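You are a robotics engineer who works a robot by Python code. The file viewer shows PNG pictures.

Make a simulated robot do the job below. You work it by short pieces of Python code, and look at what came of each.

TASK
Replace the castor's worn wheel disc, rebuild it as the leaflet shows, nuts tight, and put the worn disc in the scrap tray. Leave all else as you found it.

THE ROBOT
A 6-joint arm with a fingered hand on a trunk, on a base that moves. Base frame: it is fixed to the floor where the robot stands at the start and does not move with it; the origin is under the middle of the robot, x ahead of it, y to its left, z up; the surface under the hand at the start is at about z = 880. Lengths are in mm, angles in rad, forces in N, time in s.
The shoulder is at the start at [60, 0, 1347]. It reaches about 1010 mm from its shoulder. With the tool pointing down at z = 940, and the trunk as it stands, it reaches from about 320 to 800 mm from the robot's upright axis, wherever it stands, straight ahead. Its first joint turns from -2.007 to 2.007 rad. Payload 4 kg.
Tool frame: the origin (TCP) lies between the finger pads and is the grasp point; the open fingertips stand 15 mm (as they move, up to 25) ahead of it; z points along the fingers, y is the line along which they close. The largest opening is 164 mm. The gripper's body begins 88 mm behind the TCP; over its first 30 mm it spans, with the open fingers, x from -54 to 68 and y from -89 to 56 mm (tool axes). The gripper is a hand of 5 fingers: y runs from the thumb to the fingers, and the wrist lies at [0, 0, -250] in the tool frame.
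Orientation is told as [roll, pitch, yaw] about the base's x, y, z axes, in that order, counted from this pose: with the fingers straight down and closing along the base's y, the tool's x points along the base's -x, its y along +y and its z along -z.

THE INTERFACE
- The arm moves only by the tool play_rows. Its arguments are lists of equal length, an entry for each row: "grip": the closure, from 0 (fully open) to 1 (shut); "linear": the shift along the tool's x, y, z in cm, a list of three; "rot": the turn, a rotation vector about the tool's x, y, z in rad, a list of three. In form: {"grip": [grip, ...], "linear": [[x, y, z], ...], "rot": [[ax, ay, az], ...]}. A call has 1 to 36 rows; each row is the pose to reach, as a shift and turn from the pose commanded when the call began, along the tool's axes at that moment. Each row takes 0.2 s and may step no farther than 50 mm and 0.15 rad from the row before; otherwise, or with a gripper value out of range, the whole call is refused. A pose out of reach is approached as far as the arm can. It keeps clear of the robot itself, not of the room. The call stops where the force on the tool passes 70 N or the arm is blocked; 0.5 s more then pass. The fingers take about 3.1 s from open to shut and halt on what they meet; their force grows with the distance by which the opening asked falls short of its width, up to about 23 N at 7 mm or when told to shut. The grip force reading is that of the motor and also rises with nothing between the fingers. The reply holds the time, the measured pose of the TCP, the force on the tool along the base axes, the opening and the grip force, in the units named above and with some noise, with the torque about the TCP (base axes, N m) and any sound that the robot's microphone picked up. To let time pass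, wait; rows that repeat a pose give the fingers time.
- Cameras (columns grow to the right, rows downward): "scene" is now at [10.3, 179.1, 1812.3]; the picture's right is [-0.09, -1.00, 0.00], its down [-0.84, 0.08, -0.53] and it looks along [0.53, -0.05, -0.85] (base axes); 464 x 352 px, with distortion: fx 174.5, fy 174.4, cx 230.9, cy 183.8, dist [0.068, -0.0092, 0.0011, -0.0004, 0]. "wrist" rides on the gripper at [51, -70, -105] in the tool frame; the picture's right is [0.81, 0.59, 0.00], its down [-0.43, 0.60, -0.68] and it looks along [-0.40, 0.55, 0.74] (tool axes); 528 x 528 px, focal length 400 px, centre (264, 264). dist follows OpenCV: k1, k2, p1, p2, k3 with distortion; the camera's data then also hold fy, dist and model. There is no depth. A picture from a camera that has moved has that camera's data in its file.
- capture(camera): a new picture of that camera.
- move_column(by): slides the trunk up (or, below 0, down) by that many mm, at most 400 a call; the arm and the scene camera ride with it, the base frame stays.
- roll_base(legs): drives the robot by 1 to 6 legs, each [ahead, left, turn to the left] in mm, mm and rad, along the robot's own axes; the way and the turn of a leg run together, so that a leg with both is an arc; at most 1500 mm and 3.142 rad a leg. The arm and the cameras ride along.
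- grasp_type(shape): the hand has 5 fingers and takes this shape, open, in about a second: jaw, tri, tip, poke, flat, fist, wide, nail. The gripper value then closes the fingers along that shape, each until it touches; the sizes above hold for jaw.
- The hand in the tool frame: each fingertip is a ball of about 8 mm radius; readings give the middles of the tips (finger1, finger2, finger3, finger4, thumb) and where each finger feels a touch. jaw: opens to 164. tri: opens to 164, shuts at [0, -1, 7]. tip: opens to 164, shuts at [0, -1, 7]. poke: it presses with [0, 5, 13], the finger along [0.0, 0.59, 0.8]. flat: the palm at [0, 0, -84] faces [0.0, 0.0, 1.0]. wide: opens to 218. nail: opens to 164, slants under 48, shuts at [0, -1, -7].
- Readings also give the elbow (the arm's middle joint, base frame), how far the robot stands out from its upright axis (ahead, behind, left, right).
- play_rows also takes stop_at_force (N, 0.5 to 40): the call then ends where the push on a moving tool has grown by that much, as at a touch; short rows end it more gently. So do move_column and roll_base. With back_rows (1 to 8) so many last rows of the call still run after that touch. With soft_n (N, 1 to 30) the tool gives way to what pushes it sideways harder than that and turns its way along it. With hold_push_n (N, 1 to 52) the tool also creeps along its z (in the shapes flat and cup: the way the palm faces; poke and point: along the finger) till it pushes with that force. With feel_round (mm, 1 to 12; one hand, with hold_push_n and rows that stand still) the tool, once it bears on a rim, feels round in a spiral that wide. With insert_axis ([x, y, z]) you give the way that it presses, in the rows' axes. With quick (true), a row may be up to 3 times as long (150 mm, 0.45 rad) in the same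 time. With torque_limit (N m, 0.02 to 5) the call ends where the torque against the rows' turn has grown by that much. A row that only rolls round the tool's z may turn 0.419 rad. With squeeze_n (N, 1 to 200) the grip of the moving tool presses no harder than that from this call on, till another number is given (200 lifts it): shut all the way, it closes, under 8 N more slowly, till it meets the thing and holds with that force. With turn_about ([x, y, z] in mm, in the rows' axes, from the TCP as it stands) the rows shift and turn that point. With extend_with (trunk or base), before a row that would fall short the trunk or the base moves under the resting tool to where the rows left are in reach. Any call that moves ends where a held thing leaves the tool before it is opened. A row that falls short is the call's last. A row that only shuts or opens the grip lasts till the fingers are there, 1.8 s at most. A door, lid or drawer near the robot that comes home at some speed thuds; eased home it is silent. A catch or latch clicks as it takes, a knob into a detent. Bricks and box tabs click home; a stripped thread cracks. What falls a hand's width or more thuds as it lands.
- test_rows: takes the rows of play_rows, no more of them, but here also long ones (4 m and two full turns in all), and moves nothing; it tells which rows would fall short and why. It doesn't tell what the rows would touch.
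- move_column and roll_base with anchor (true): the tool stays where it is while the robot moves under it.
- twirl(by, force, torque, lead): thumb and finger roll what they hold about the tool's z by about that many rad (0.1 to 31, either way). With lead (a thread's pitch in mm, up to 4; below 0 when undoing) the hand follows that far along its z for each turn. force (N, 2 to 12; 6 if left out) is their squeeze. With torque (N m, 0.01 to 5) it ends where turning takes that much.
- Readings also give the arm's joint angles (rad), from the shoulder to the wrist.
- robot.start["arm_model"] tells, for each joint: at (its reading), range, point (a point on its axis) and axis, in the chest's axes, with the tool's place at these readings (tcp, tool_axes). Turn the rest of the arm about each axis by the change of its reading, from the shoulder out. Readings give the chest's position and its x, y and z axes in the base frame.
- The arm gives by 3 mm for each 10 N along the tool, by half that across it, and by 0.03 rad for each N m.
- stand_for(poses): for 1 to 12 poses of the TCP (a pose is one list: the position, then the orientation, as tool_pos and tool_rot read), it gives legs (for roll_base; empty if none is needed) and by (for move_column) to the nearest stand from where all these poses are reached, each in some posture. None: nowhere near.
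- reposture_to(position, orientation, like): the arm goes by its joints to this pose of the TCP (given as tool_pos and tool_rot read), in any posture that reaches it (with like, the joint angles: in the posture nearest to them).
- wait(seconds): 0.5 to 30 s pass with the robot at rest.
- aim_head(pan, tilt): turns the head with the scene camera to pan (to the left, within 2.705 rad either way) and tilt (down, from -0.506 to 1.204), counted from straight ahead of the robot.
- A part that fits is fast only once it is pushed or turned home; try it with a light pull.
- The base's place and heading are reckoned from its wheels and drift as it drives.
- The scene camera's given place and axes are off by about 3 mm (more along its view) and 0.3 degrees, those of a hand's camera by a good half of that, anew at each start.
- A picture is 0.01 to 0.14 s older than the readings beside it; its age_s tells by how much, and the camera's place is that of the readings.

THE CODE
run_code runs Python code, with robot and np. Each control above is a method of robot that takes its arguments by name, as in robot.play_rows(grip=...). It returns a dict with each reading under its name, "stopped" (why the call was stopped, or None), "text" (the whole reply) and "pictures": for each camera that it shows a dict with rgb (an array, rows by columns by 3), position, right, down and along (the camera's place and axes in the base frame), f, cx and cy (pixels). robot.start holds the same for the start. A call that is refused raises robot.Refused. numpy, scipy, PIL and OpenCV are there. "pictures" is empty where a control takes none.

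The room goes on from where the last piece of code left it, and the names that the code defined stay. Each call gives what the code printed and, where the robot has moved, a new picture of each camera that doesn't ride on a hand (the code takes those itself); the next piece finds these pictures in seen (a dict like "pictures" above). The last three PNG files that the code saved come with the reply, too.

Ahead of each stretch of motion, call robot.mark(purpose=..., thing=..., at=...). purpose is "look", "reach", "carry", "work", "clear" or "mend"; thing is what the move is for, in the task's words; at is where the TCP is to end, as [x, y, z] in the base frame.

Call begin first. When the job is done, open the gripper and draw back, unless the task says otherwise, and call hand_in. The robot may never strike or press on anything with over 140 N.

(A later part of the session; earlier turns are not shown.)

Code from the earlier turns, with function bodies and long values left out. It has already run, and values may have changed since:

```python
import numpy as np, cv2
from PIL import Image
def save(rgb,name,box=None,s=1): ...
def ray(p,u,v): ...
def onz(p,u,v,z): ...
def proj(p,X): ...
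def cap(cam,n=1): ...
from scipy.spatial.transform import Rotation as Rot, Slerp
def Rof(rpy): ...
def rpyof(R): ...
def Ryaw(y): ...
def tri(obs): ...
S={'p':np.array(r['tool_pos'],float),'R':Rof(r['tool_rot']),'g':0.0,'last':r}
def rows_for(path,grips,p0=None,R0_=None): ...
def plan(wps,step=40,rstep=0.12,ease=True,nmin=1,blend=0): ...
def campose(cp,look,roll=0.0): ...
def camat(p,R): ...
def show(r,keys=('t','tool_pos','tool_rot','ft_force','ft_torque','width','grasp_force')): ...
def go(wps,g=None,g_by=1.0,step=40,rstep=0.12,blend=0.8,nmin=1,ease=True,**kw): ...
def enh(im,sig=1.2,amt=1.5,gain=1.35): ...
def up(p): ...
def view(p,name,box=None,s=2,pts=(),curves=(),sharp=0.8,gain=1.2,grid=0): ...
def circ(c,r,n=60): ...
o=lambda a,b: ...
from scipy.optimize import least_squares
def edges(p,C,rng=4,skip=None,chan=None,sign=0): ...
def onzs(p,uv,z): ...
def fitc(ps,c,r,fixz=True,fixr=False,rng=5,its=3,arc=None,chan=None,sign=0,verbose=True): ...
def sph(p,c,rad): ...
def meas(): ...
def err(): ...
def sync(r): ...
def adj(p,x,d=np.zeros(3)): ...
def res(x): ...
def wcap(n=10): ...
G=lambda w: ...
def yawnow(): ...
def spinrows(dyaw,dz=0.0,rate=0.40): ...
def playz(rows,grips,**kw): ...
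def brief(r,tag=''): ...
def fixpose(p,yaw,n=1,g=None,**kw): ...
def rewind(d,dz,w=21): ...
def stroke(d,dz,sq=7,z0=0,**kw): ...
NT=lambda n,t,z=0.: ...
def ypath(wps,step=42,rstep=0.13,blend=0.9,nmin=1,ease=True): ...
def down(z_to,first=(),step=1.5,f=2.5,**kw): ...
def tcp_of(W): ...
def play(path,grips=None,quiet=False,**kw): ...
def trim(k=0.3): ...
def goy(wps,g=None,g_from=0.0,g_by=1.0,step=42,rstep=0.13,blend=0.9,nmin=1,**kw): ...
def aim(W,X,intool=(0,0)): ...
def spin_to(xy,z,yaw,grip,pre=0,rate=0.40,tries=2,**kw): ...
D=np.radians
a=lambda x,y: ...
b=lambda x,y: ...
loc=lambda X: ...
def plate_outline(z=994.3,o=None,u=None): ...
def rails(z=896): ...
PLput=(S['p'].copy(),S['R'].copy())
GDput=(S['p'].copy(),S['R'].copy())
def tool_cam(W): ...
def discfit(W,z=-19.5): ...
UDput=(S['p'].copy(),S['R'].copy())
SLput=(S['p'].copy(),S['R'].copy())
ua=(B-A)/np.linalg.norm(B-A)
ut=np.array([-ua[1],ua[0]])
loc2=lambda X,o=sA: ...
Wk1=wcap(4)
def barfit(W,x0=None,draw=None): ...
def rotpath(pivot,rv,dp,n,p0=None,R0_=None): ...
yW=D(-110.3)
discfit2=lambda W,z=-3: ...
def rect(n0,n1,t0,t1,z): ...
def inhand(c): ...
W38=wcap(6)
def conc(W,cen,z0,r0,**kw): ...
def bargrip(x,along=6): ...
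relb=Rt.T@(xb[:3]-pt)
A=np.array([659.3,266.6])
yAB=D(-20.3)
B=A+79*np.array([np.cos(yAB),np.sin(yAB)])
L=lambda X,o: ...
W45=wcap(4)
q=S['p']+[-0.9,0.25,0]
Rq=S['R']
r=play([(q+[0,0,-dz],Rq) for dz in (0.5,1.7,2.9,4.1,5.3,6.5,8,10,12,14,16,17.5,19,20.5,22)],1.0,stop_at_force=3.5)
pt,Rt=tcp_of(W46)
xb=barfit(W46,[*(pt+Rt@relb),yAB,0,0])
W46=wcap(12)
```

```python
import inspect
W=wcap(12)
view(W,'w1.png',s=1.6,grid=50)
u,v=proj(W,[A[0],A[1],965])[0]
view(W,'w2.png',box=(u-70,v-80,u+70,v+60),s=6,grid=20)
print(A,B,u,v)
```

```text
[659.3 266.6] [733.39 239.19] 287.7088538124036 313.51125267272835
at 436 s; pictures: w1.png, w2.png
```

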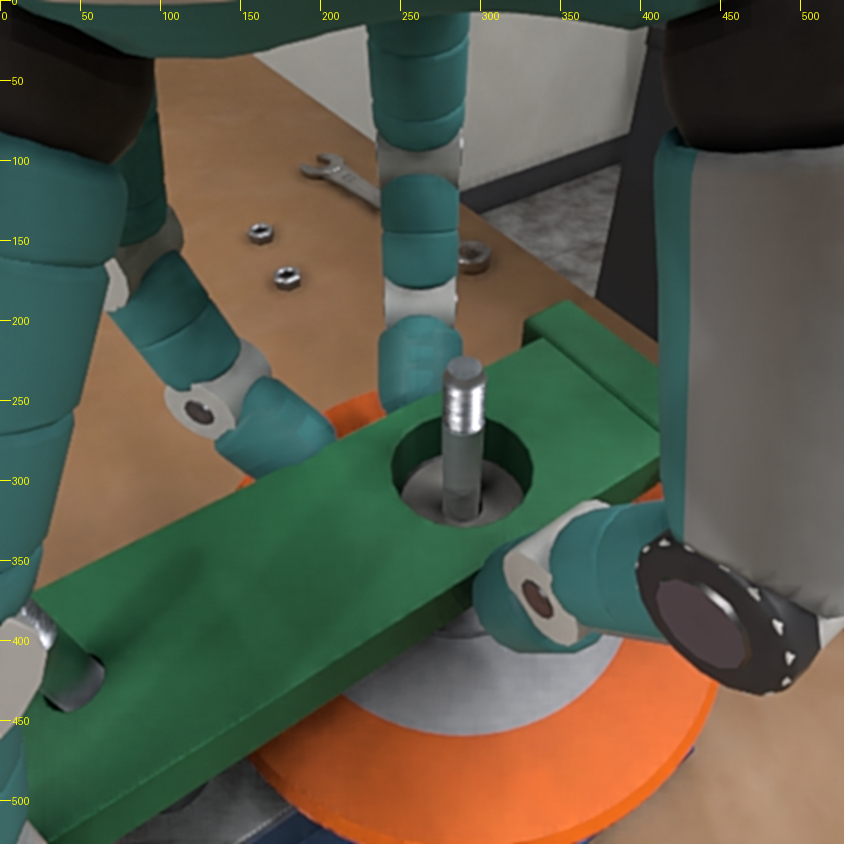

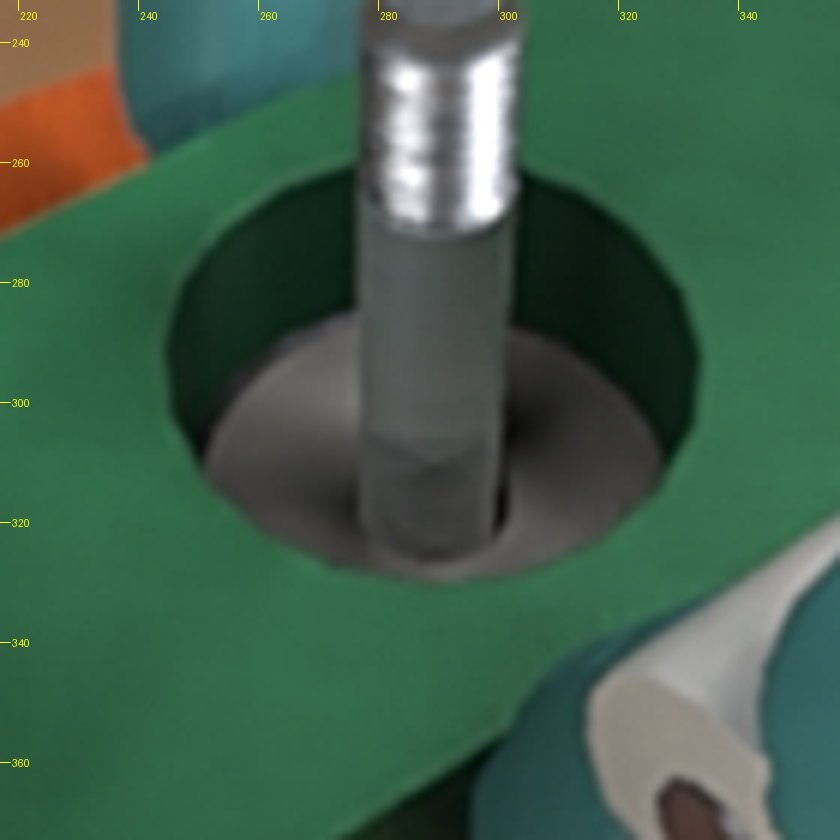

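```python
robot.mark(purpose='carry',thing='brake',at=[664.5,258.6,965.5])
xy=S['p'][:2]+np.array([-0.33,0.62])
zs=[980.9,979.5,978,976,974,972,970,968.5,967,966,965,964.2]
r=play([(np.array([*xy,z]),S['R']) for z in zs],stop_at_force=4)
W=wcap(10)
view(W,'w1.png',s=1.6,grid=50)
u,v=proj(W,[A[0],A[1],965])[0]
view(W,'w2.png',box=(u-70,v-80,u+70,v+60),s=6,grid=20)
```

```text
cmd [664.48 258.62 964.2 ] t 438.7 p [662.1, 258.4, 966.1] rot [0.009, 0.022, 2.839] F [0.4, 0.2, 2.1] T [0.06, -0.08, 0.0] w 42.8 gf 20.0  ['touch: [[89.5, -22.8, 4.4], [16.8, 16.6, 5.8], [-14.2, 13.9, 6.5], -, [0.3, -27.0, 5.4]]']
at 439 s; pictures: scene, w1.png, w2.png
```

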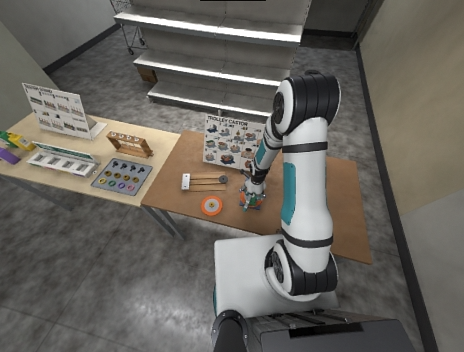

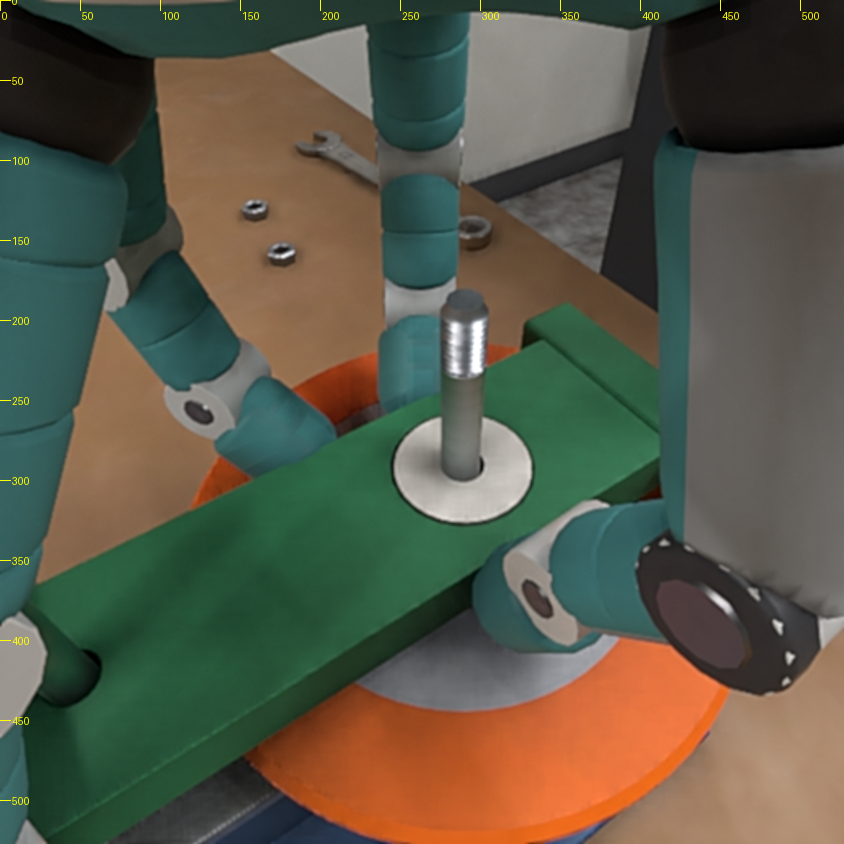

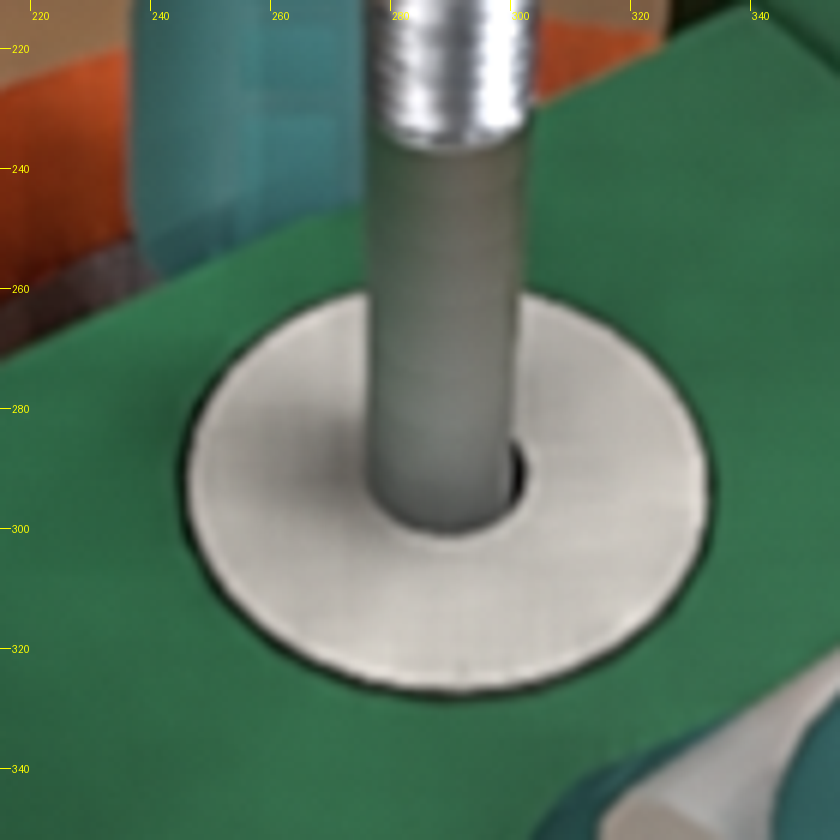

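```python
Wb=W
for nm,(u,v),z in [('barend far',(545/1.6,340/1.6),963.5),('lip top far in',(524/1.6,321/1.6),966.5),('lip top far out',(568/1.6,303/1.6),966.5),('lip near',(660/1.6,435/1.6),963.5),('spacer',(463/1.6,469/1.6),964)]:
    X=onz(W,u,v,z);print(nm,X,(X[:2]-A)@ua[:2],(X[:2]-A)@ut[:2])
print(UDput if 'UDput' in globals() else None, SLput, GDput, PLput)
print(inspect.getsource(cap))
Sc=cap('scene',12)
view(Sc,'s1.png',box=(170,150,290,240),s=7,grid=20,curves=[circ([655,495,891],63.5),circ([655,495,903],16)])
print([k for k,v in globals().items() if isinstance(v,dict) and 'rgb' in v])
```

```text
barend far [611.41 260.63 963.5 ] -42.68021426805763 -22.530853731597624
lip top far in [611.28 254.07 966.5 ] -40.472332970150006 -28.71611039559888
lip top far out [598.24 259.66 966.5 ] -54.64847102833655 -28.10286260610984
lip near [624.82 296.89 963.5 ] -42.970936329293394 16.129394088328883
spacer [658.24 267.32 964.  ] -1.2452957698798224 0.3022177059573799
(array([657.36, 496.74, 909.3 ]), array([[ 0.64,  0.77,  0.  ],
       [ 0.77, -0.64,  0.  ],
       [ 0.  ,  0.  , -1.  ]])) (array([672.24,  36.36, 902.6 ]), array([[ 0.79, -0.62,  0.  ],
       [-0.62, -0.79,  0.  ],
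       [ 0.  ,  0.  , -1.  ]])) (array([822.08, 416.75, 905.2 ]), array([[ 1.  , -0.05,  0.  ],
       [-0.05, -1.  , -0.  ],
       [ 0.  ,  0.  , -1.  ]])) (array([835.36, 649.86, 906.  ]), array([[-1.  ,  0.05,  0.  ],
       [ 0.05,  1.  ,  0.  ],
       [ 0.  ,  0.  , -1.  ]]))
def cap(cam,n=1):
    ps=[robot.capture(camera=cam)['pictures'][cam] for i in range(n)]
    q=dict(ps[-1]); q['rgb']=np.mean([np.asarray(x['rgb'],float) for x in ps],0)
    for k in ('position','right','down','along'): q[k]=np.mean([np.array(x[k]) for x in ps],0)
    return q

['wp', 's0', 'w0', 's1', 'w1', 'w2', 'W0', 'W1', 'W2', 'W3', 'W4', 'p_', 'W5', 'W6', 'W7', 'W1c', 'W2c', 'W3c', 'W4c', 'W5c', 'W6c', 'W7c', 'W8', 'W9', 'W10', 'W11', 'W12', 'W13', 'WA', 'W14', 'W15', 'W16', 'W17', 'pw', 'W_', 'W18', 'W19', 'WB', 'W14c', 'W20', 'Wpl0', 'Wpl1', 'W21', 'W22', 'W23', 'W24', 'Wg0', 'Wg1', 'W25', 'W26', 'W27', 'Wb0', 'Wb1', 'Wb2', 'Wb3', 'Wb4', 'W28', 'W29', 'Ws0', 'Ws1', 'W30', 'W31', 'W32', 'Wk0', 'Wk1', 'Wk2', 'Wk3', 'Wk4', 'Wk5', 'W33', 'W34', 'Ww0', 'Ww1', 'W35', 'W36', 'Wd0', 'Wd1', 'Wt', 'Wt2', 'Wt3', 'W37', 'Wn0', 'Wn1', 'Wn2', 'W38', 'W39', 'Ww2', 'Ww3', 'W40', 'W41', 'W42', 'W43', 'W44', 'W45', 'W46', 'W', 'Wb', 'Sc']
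at 439 s; pictures: s1.png
```

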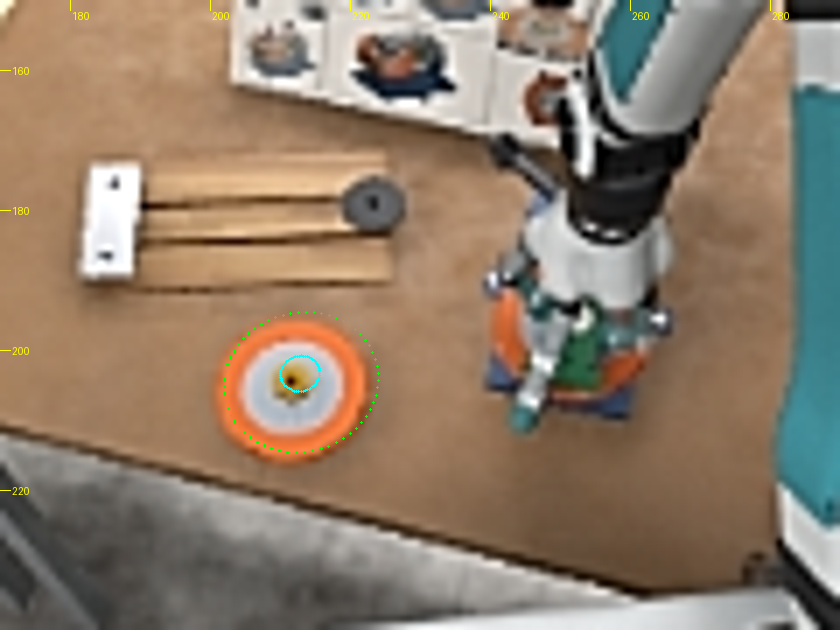

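```python
robot.mark(purpose='clear',thing='brake',at=[664,258,1045])
p0=S['p'].copy();R_=S['R']
path=[(p0+[0,0,1.0],R_),(p0+[0,0,1.5],R_)]+[(p0+[0,0,dz],R_) for dz in (5,16,36,58,78)]
r=play(path,[G(64)]*len(path))
print(np.degrees(yawnow()))
Wc=wcap(6)
view(Wc,'w1.png',s=1.6,grid=50)
```

```text
cmd [ 664.48  258.62 1042.2 ] t 441.6 p [661.5, 260.0, 1042.2] rot [0.005, 0.024, 2.842] F [-0.6, -0.1, 0.7] T [-0.01, 0.0, -0.02] w 64.3 gf 0.0  []
-197.16539462382002
at 442 s; pictures: scene, w1.png
```

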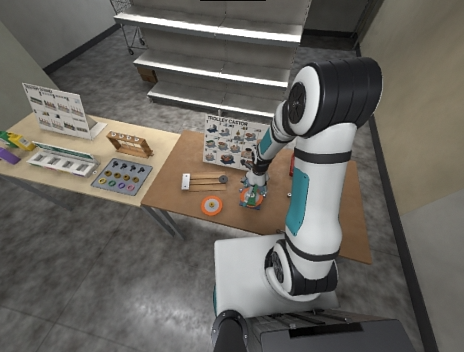

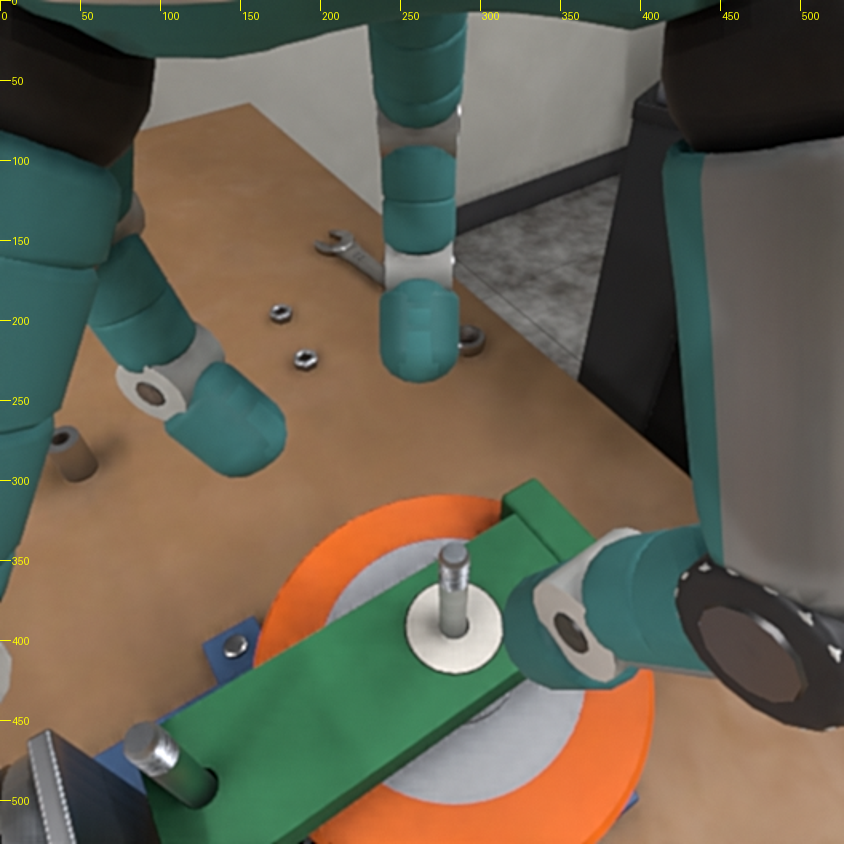

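```python
robot.mark(purpose='reach',thing='upper wheel disc',at=[656,496,895])
r=goy([((660,330,1046),D(-170)),((656,496,965),yW)],g=0.05)
r=robot.grasp_type(shape='jaw');S['last']=r;S['g']=0.0;brief(r)
Wu0=wcap(10)
c,_=fitc([Wu0],[656,496,891],42.9,fixz=False,fixr=True,rng=12,chan=(1,0,-1),sign=1,its=4)
view(Wu0,'w1.png',s=1.6,grid=50,curves=[circ(c,42.9)])
print(aim(Wu0,c))
```

```text
cmd [656. 496. 965.] t 444.8 p [653.4, 495.7, 963.9] rot [0.001, -0.003, -1.931] F [-0.7, 1.0, -0.1] T [0.03, 0.0, 0.06] w 130.6 gf 0.0  []
 t 445.7 p [653.3, 496.0, 963.8] rot [0.0, -0.004, -1.922] F [1.2, -0.3, 0.1] T [0.03, 0.0, 0.05] w 164.0 gf 0.1  []
circle [655.84 493.88 888.4 ] r 42.90 n 120 inl 120 med 0.07
[656.89 494.65]
at 446 s; pictures: scene, w1.png
```

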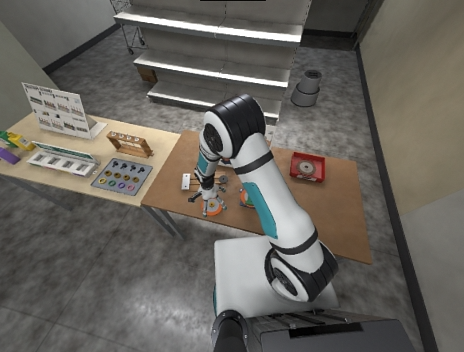

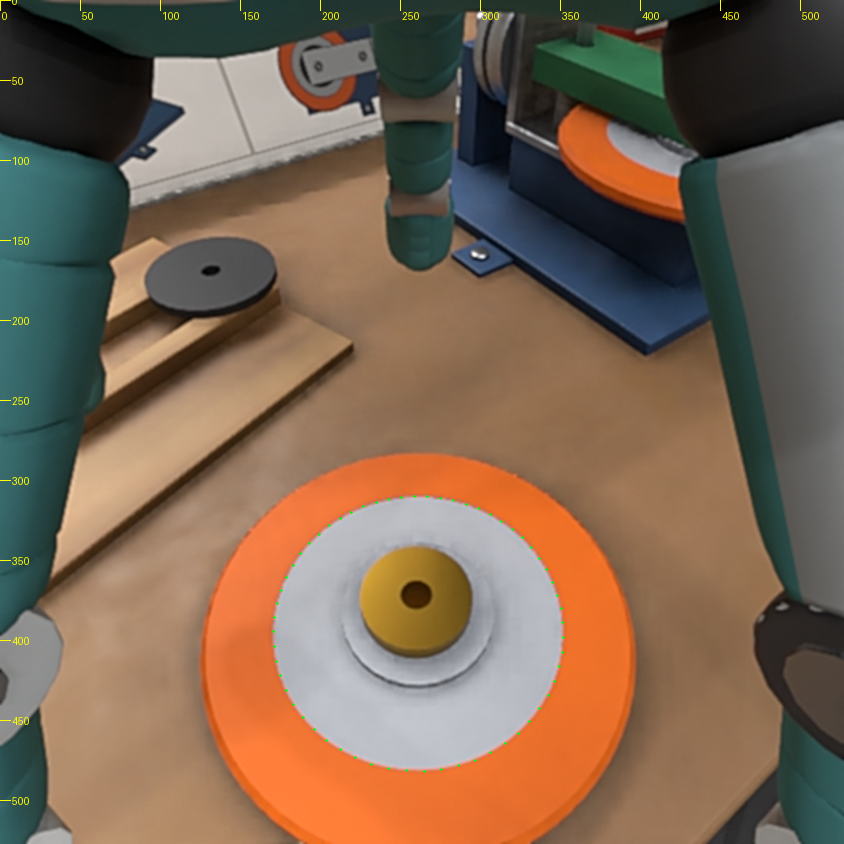

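```python
xy=aim(Wu0,c)
robot.mark(purpose='reach',thing='upper wheel disc',at=[xy[0],xy[1],895.5])
r=goy([((xy[0],xy[1],935),yW),((xy[0],xy[1],906),yW)],g=G(148),g_by=0.6)
Wu1=wcap(6)
cu,_=discfit(Wu1,z=-15)
view(Wu1,'w1.png',s=1.6,grid=50)
print(inhand(cu))
```

```text
cmd [656.89 494.65 906.  ] t 446.5 p [655.4, 495.3, 906.7] rot [-0.003, -0.007, -1.921] F [0.3, 0.1, -0.8] T [0.02, 0.01, -0.01] w 152.8 gf 0.1  []
circle [  0.87  -0.45 -14.72] r 42.90 n 120 inl 120 med 0.10
[ -0.73  -0.66 -14.72]
at 446 s; pictures: scene, w1.png
```

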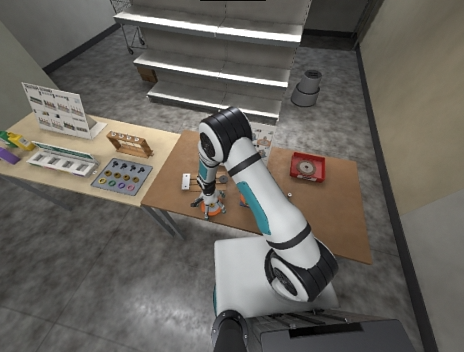

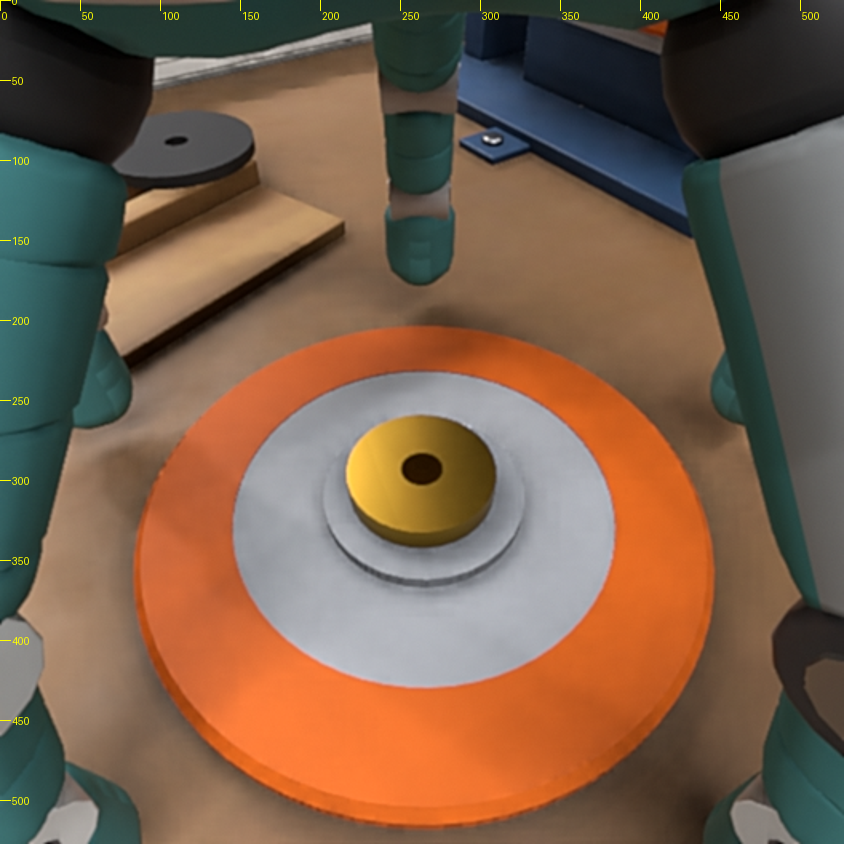

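```python
xy=S['p'][:2]+inhand(cu)[:2]*0.7
r=play([(np.array([*xy,z]),S['R']) for z in (902,898.5,896.5,895.4)],G(146),stop_at_force=3)
r=play([(S['p'],S['R'])]*3,1.0,squeeze_n=12)
print(r['text'].split('\n')[7:9])
Wu2=wcap(6)
cu,_=discfit(Wu2,z=-4.3)
view(Wu2,'w1.png',s=1.6,grid=50)
```

```text
cmd [656.38 494.19 895.4 ] t 447.6 p [654.1, 496.5, 895.8] rot [0.0, -0.005, -1.923] F [-0.4, -0.1, -0.3] T [0.04, 0.01, -0.04] w 144.6 gf 0.1  []
cmd [656.38 494.19 895.4 ] t 449.8 p [654.4, 496.7, 896.1] rot [0.001, -0.003, -1.921] F [0.8, 0.2, 1.0] T [0.1, -0.01, 0.02] w 117.9 gf 11.3  ['touch: [[59.0, -20.1, 7.2], [37.4, 50.1, 7.0], [-35.6, 49.7, 7.3], [-58.2, -20.7, 7.2], [1.3, -61.5, 7.0]]']
['grasp_force: 11.3', 'shape: jaw']
circle [ 0.09  0.31 -4.65] r 42.90 n 120 inl 120 med 0.08
at 450 s; pictures: scene, w1.png
```

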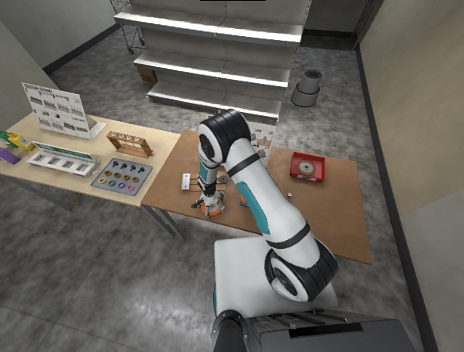

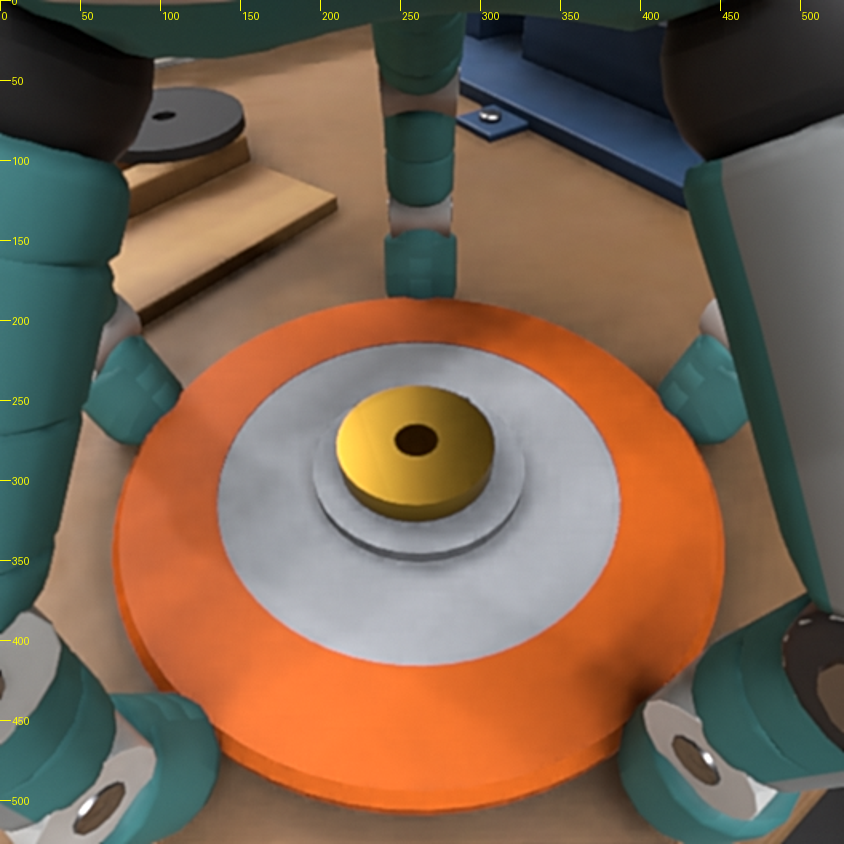

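```python
robot.mark(purpose='carry',thing='upper wheel disc with its bush',at=[A[0],A[1],979])
p=S['p']
r=goy([((p[0],p[1],935),yW),((645,450,1015),yW),((640,385,1033),yW)],step=36)
Wu3=wcap(10)
cu,_=discfit(Wu3,z=-4.6)
view(Wu3,'w1.png',s=1.6,grid=50,pts=[[*A,1007],[*B,1007]])
for nm in ['Wn0','Wn1','Wn2','W38','W39','W37']:
    Wx=globals()[nm];pp,RR=tcp_of(Wx);print(nm,pp,np.degrees(rpyof(RR)))
```

```text
cmd [ 640.  385. 1033.] t 451.6 p [638.2, 386.4, 1032.5] rot [0.0, -0.003, -1.921] F [-0.4, -0.6, -2.3] T [0.02, 0.01, -0.02] w 117.6 gf 12.0  ['touch: [[58.0, -20.7, 7.0], [35.3, 50.2, 7.4], [-36.4, 48.6, 7.2], [-57.9, -19.8, 7.3], [0.3, -62.5, 7.1]]']
circle [ 0.06  0.24 -4.67] r 42.90 n 120 inl 120 med 0.08
Wn0 [ 464.35 -124.68  924.69] [  -0.07   -0.19 -110.27]
Wn1 [657.96 264.66 968.14] [  -0.16   -0.26 -110.27]
Wn2 [661.32 264.05 950.83] [  -0.18   -0.28 -110.25]
W38 [ 661.27  263.79 1036.51] [  -0.07   -0.22 -110.25]
W39 [733.28   5.37 926.78] [  -0.11   -0.25 -130.14]
W37 [ 465.58 -121.19  938.83] [  -0.13   -0.1  -110.29]
at 452 s; pictures: scene, w1.png
```

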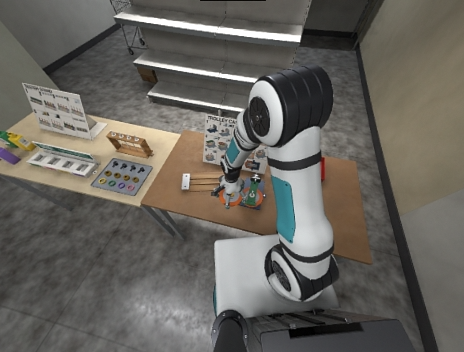

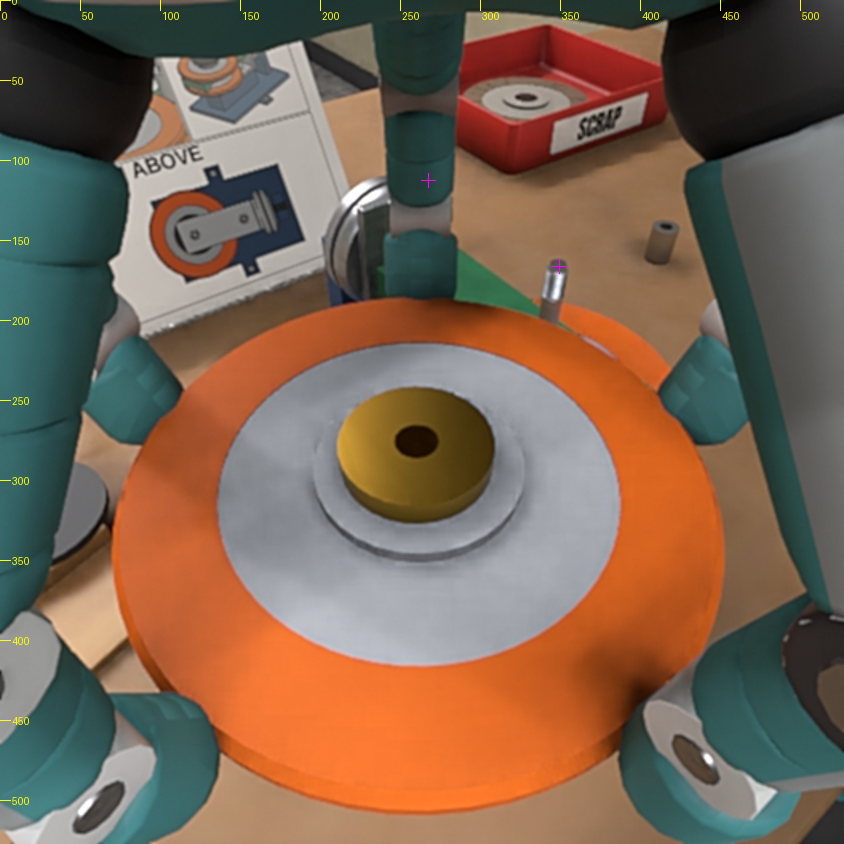

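```python
XA=onz(Wu3,558/1.6,264/1.6,1007);print(XA)
xy=aim(Wu3,A,cu[:2]*[-1,1]);print(xy)
r=goy([((xy[0]-3,xy[1]+20,1033),yW),((xy[0],xy[1],1026.5),yW)],step=36)
Wu4=wcap(12)
view(Wu4,'w1.png',s=1.6,grid=50,pts=[[*A,1007],[*B,1007]])
view(W38,'w2.png',s=1.6,grid=50,pts=[[*A,1007],[*B,1007]])
print(tcp_of(Wu4)[0])
```

```text
[ 660.42  265.24 1007.  ]
[659.89 266.96]
cmd [ 659.89  266.96 1026.5 ] t 452.9 p [657.3, 266.0, 1027.2] rot [0.0, -0.003, -1.923] F [-0.2, -0.8, -1.0] T [-0.01, -0.02, -0.02] w 117.6 gf 11.5  ['touch: [[59.0, -20.5, 8.2], [35.8, 50.5, 6.6], [-37.4, 48.8, 7.0], [-57.9, -19.8, 6.7], [0.9, -61.9, 7.1]]']
[ 657.88  265.58 1025.32]
at 453 s; pictures: scene, w1.png, w2.png
```

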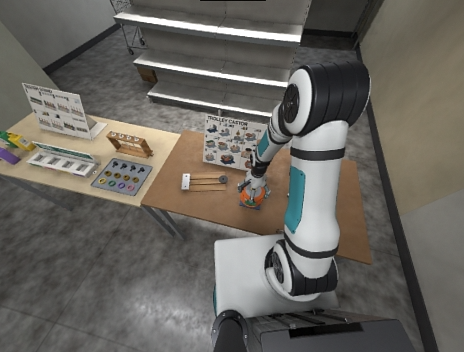

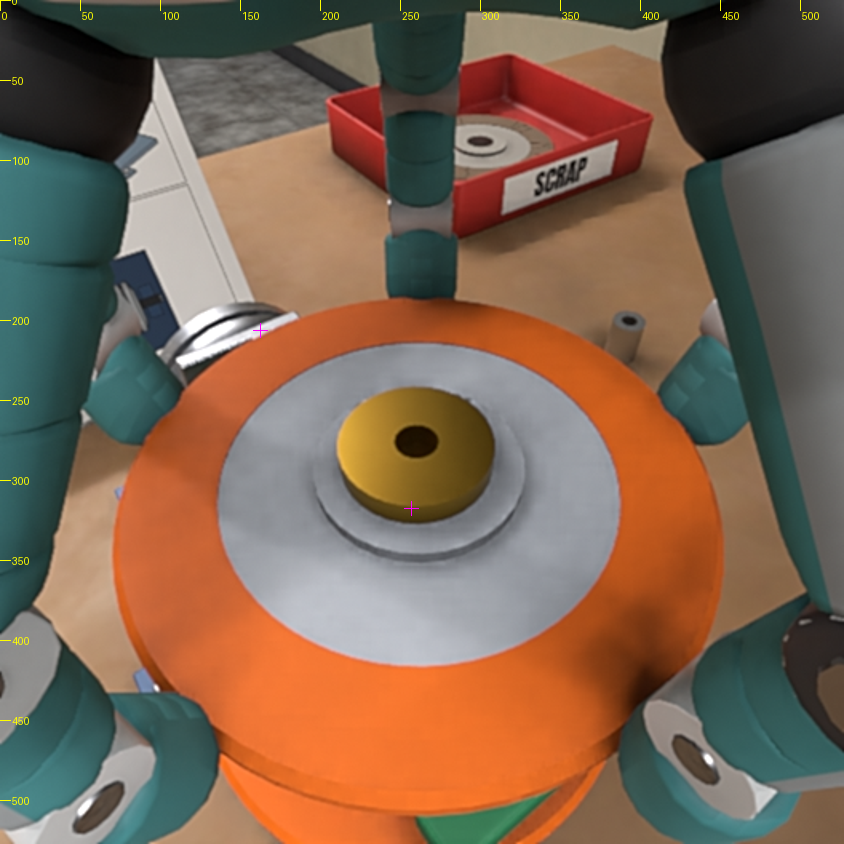

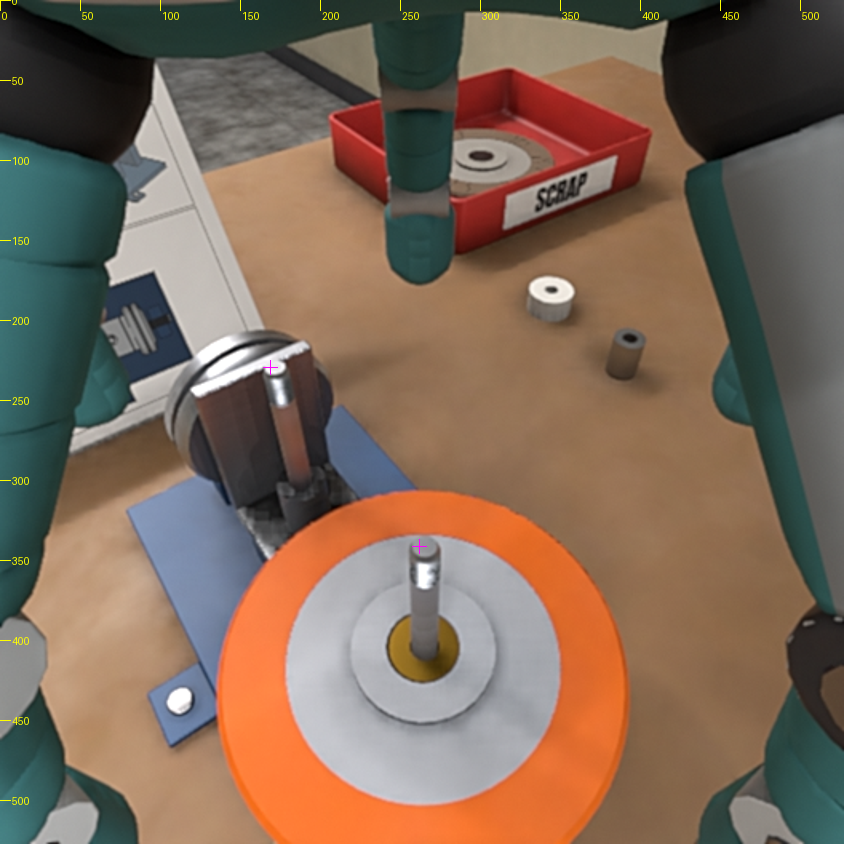

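```python
view(Wu4,'w1.png',box=(95,175,205,245),s=8,grid=10)
view(W38,'w2.png',box=(100,195,210,265),s=8,grid=10)
ims=[]
for Wx,b in((Wu4,(375,185,415,235)),(W38,(375,197,415,247))):
    view(Wx,'t.png',box=b,s=10,grid=10);ims.append(Image.open('t.png').copy())
im=Image.new('RGB',(800,500));im.paste(ims[0],(0,0));im.paste(ims[1],(400,0));im.save('w3.png')
```

```text
at 453 s; pictures: w2.png, t.png, w3.png
```

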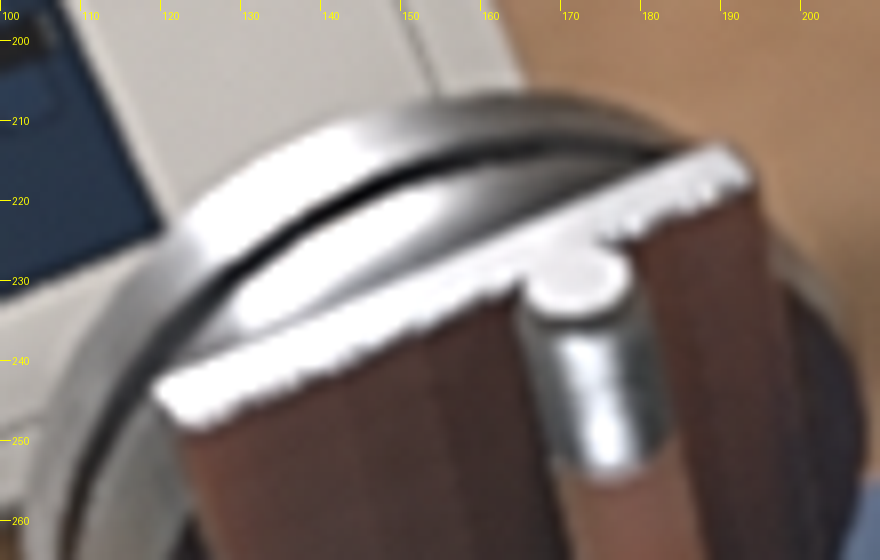

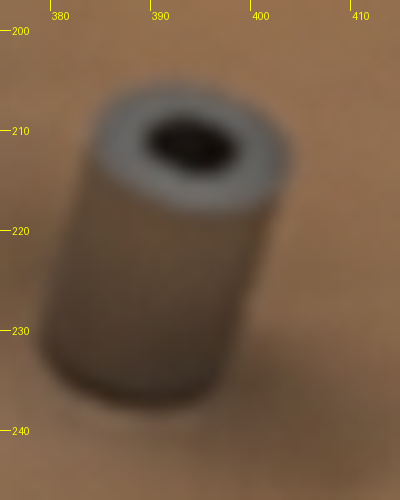

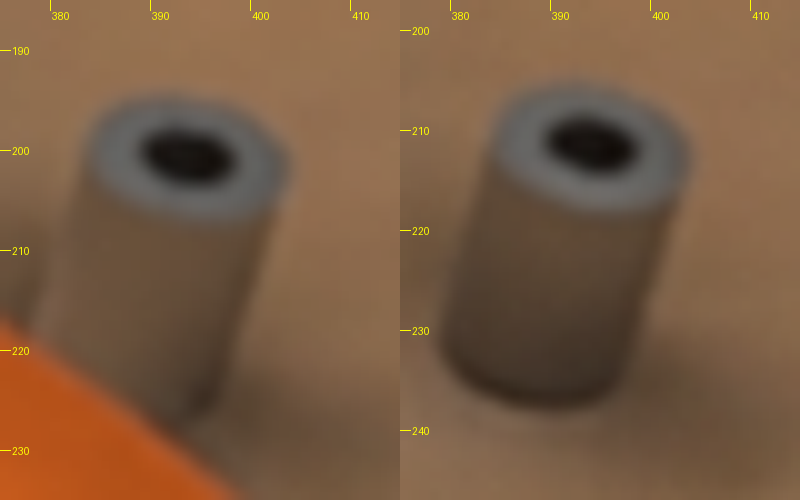

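```python
view(Wu4,'w1.png',box=(95,175,205,245),s=8,grid=10)
view(Wu4,'w2.png',box=(120,450,400,528),s=3.4,grid=20)
```

```text
at 453 s; pictures: w1.png, w2.png
```

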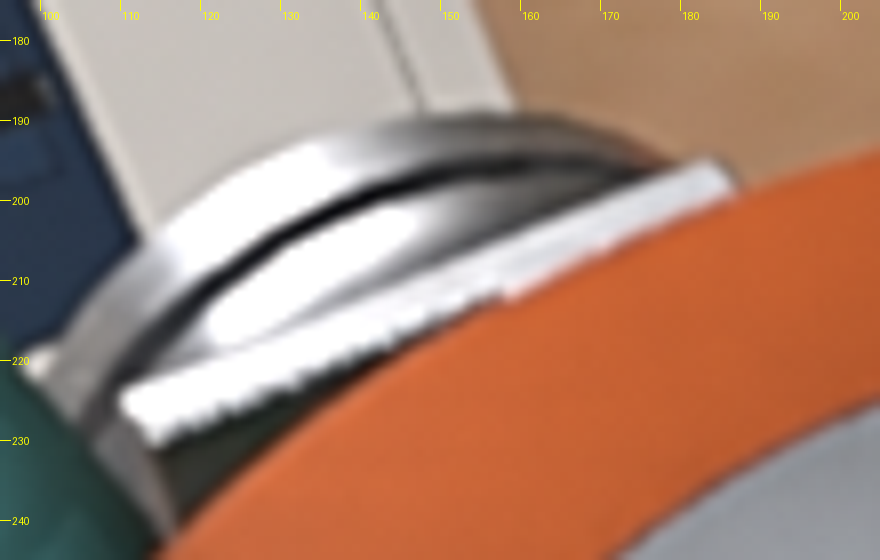

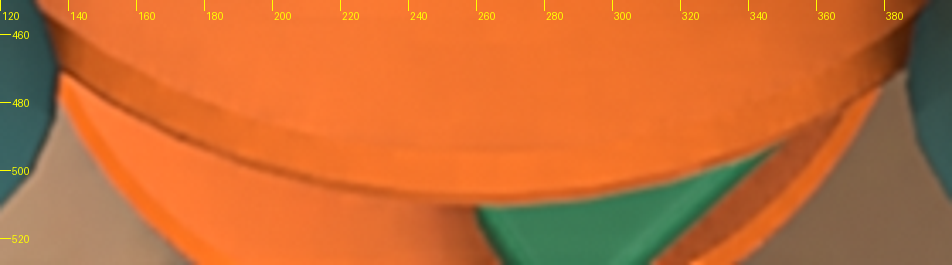

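```python
def moved(W,x):
    q=dict(W);M=Rot.from_rotvec(x[3:6]).as_matrix();q['position']=W['position']+x[:3]
    for k in('right','down','along'): q[k]=M@W[k]
    return q
ref=W38
cl,_=fitc([ref],[*A,946],42.9,fixz=False,fixr=True,rng=8,chan=(1,0,-1),sign=1,its=4)
# stud top in ref
view(ref,'w1.png',box=(245,325,285,375),s=14,grid=10)
F=[((190.0,212.9),(183.75,194.9),993),((119.0,243.1),(109.75,224.1),993),((123.5,249.0),(114.25,230.6),993),((394.2,211.5),(393.9,200.6),906)]
X3=np.array([onz(ref,*a,z) for a,b,z in F]);U=np.array([b for a,b,z in F])
print(X3)
def rimpts(W,c):
    C=circ([c[0],c[1],c[2]-8],63.5,240);uv=proj(W,C)
    sk=~((uv[:,1]>482)&(uv[:,1]<521))
    return edges(W,C,5,sk,(1,0,-1),0)
e0=rimpts(ref,cl);e1=rimpts(Wu4,cl)
rr=lambda W,e:np.linalg.norm(onzs(W,e,cl[2]-8)[:,:2]-cl[:2],axis=1)
print(np.round(rr(ref,e0),1));print(np.round(rr(Wu4,e1),1))
r0=np.median(rr(ref,e0))
def res(x):
    q=moved(Wu4,x)
    return np.concatenate([(proj(q,X3)-U).ravel()/0.4,(rr(q,e1)-r0)/0.5,x[3:]/0.002])
s=least_squares(res,np.zeros(6),loss='soft_l1');print(s.x,np.round(res(s.x),1))
Wu4r=moved(Wu4,s.x)
cb,_=fitc([Wu4r],[*A,1021],42.9,fixz=False,fixr=True,rng=8,chan=(1,0,-1),sign=1,its=4)
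print('lower disc',cl,'held disc',cb,'stud top ref',onz(ref,265.5,343,1007))
```

```text
circle [658.88 265.4  944.27] r 42.90 n 120 inl 120 med 0.04
[[745.86 212.25 993.  ]
 [760.78 251.92 993.  ]
 [755.49 253.66 993.  ]
 [671.02  35.18 906.  ]]
[64.5 64.5 64.5 64.4 64.4 64.3 64.3 64.2 64.1 64.1 64.1 64.1 64.  64.1
 64.2 64.2 64.2 64.3 64.4 64.4 64.4 64.6 64.6 64.6 64.6]
[65.1 65.1 65.1 65.1 65.  65.  65.  65.  65.  65.  65.  64.9 64.9 63.9
 63.9 63.9 63.8 63.8 63.9 63.8 63.9 63.8 63.8 63.9 63.9 63.9]
[-0.79 -1.05  1.44  0.   -0.    0.  ] [-0.6 -0.   0.8  0.3  0.7 -1.3 -1.3 -0.1  0.1  0.1  0.1 -0.  -0.1 -0.1
 -0.1 -0.2 -0.2 -0.2 -0.3 -0.3 -0.4 -0.3 -0.4 -0.2 -0.3 -0.2 -0.1 -0.1
 -0.   0.   0.1  0.2  0.3  0.4  0.8 -0.4  0.2]
circle [ 657.31  264.5  1021.9 ] r 42.90 n 120 inl 120 med 0.05
lower disc [658.88 265.4  944.27] held disc [ 657.31  264.5  1021.9 ] stud top ref [ 657.97  266.47 1007.  ]
at 453 s; pictures: w1.png
```

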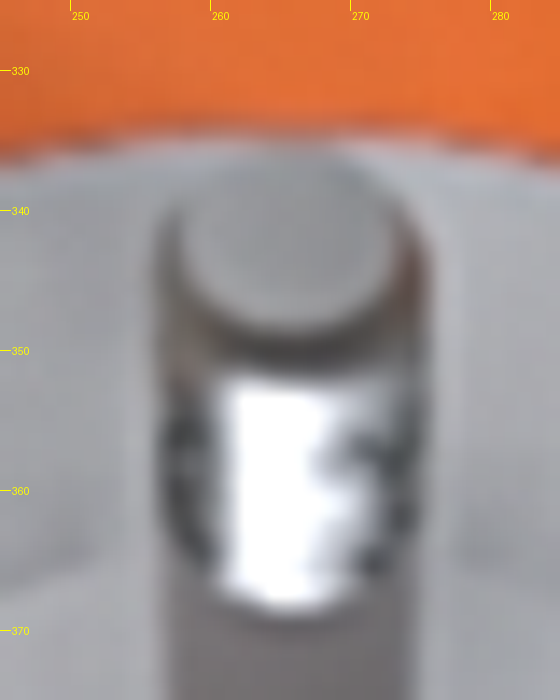

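```python
cf,rf=fitc([Wu4r],[cb[0],cb[1],cb[2]+11],16,fixz=True,fixr=False,rng=4,arc=[(70,180),(-180,-70)],chan=(1,0,-1),its=3)
ch,rh=fitc([Wu4r],[cf[0],cf[1],cb[2]+11],4.4,fixz=True,fixr=False,rng=3,its=3)
ch2,rh2=fitc([Wu4r],[cf[0],cf[1],cb[2]+11],16,fixz=False,fixr=True,rng=3,arc=[(70,180),(-180,-70)],chan=(1,0,-1),its=3)
view(Wu4r,'w1.png',box=(185,225,340,360),s=6,curves=[circ(cf,rf),circ(ch,rh,20)])
```

```text
circle [ 657.18  265.98 1032.9 ] r 15.93 n 74 inl 74 med 0.03
circle [ 657.14  265.68 1032.9 ] r 4.39 n 120 inl 120 med 0.02
circle [ 657.38  265.69 1032.49] r 16.00 n 74 inl 74 med 0.03
at 453 s; pictures: w1.png
```

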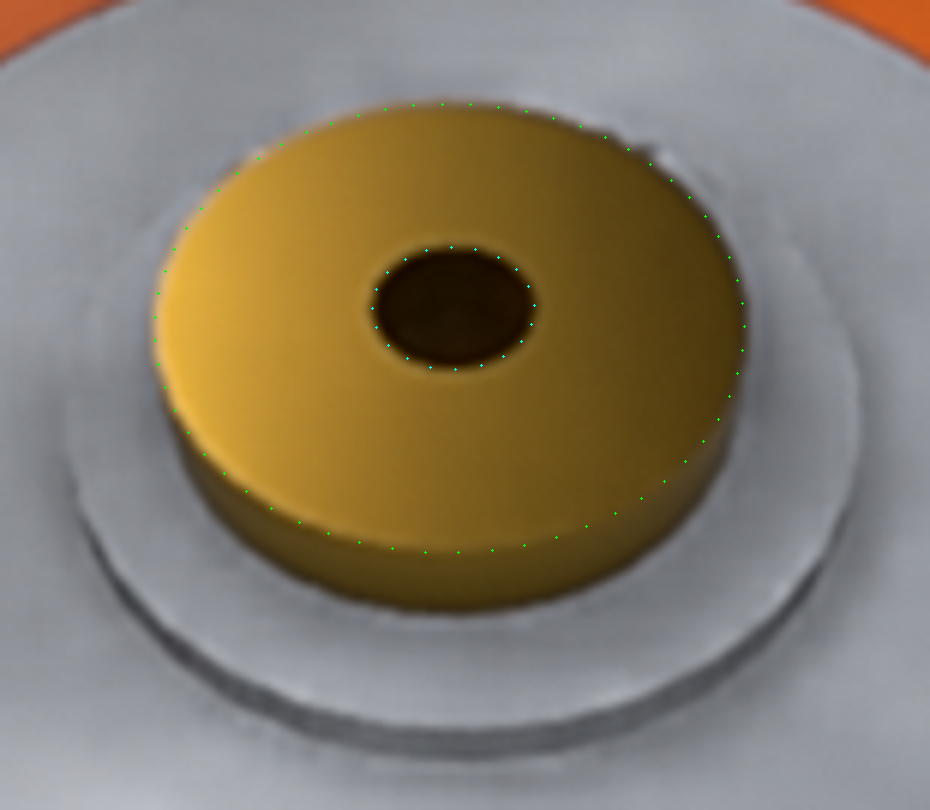

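```python
xy=S['p'][:2]+[1.4,-0.1]
r=play([(np.array([*xy,z]),S['R']) for z in (1025.5,1023.5,1021.5,1020,1018.5,1017,1016)],stop_at_force=3)
Wu5=wcap(8)
T5=tool_cam(Wu5);T4=tool_cam(Wu4)
for T in (T4,T5):
    c0,_=fitc([T],[0,0,-4.6],42.9,fixz=False,fixr=True,rng=6,chan=(1,0,-1),sign=1,its=3)
    c1,_=fitc([T],[c0[0],c0[1],c0[2]+10.6],16,fixz=False,fixr=True,rng=8,arc=[(70,180),(-180,-70)],chan=(1,0,-1),its=4)
view(Wu5,'w1.png',s=1.6,grid=50)
```

```text
cmd [ 661.29  266.86 1016.  ] t 454.7 p [659.3, 266.3, 1016.2] rot [0.001, -0.005, -1.923] F [0.5, 0.0, -1.4] T [-0.01, 0.02, 0.02] w 117.6 gf 11.7  ['touch: [[59.3, -20.0, 6.8], [37.3, 49.1, 7.3], [-35.4, 49.8, 7.4], [-57.6, -19.6, 6.5], [0.0, -63.1, 7.6]]']
circle [ 0.04  0.24 -4.7 ] r 42.90 n 120 inl 120 med 0.08
circle [-0.94 -0.12  5.77] r 16.00 n 74 inl 74 med 0.06
circle [-0.02  0.1  -4.83] r 42.90 n 120 inl 120 med 0.10
circle [-1.02 -0.57  5.8 ] r 16.00 n 74 inl 74 med 0.05
at 455 s; pictures: scene, w1.png
```

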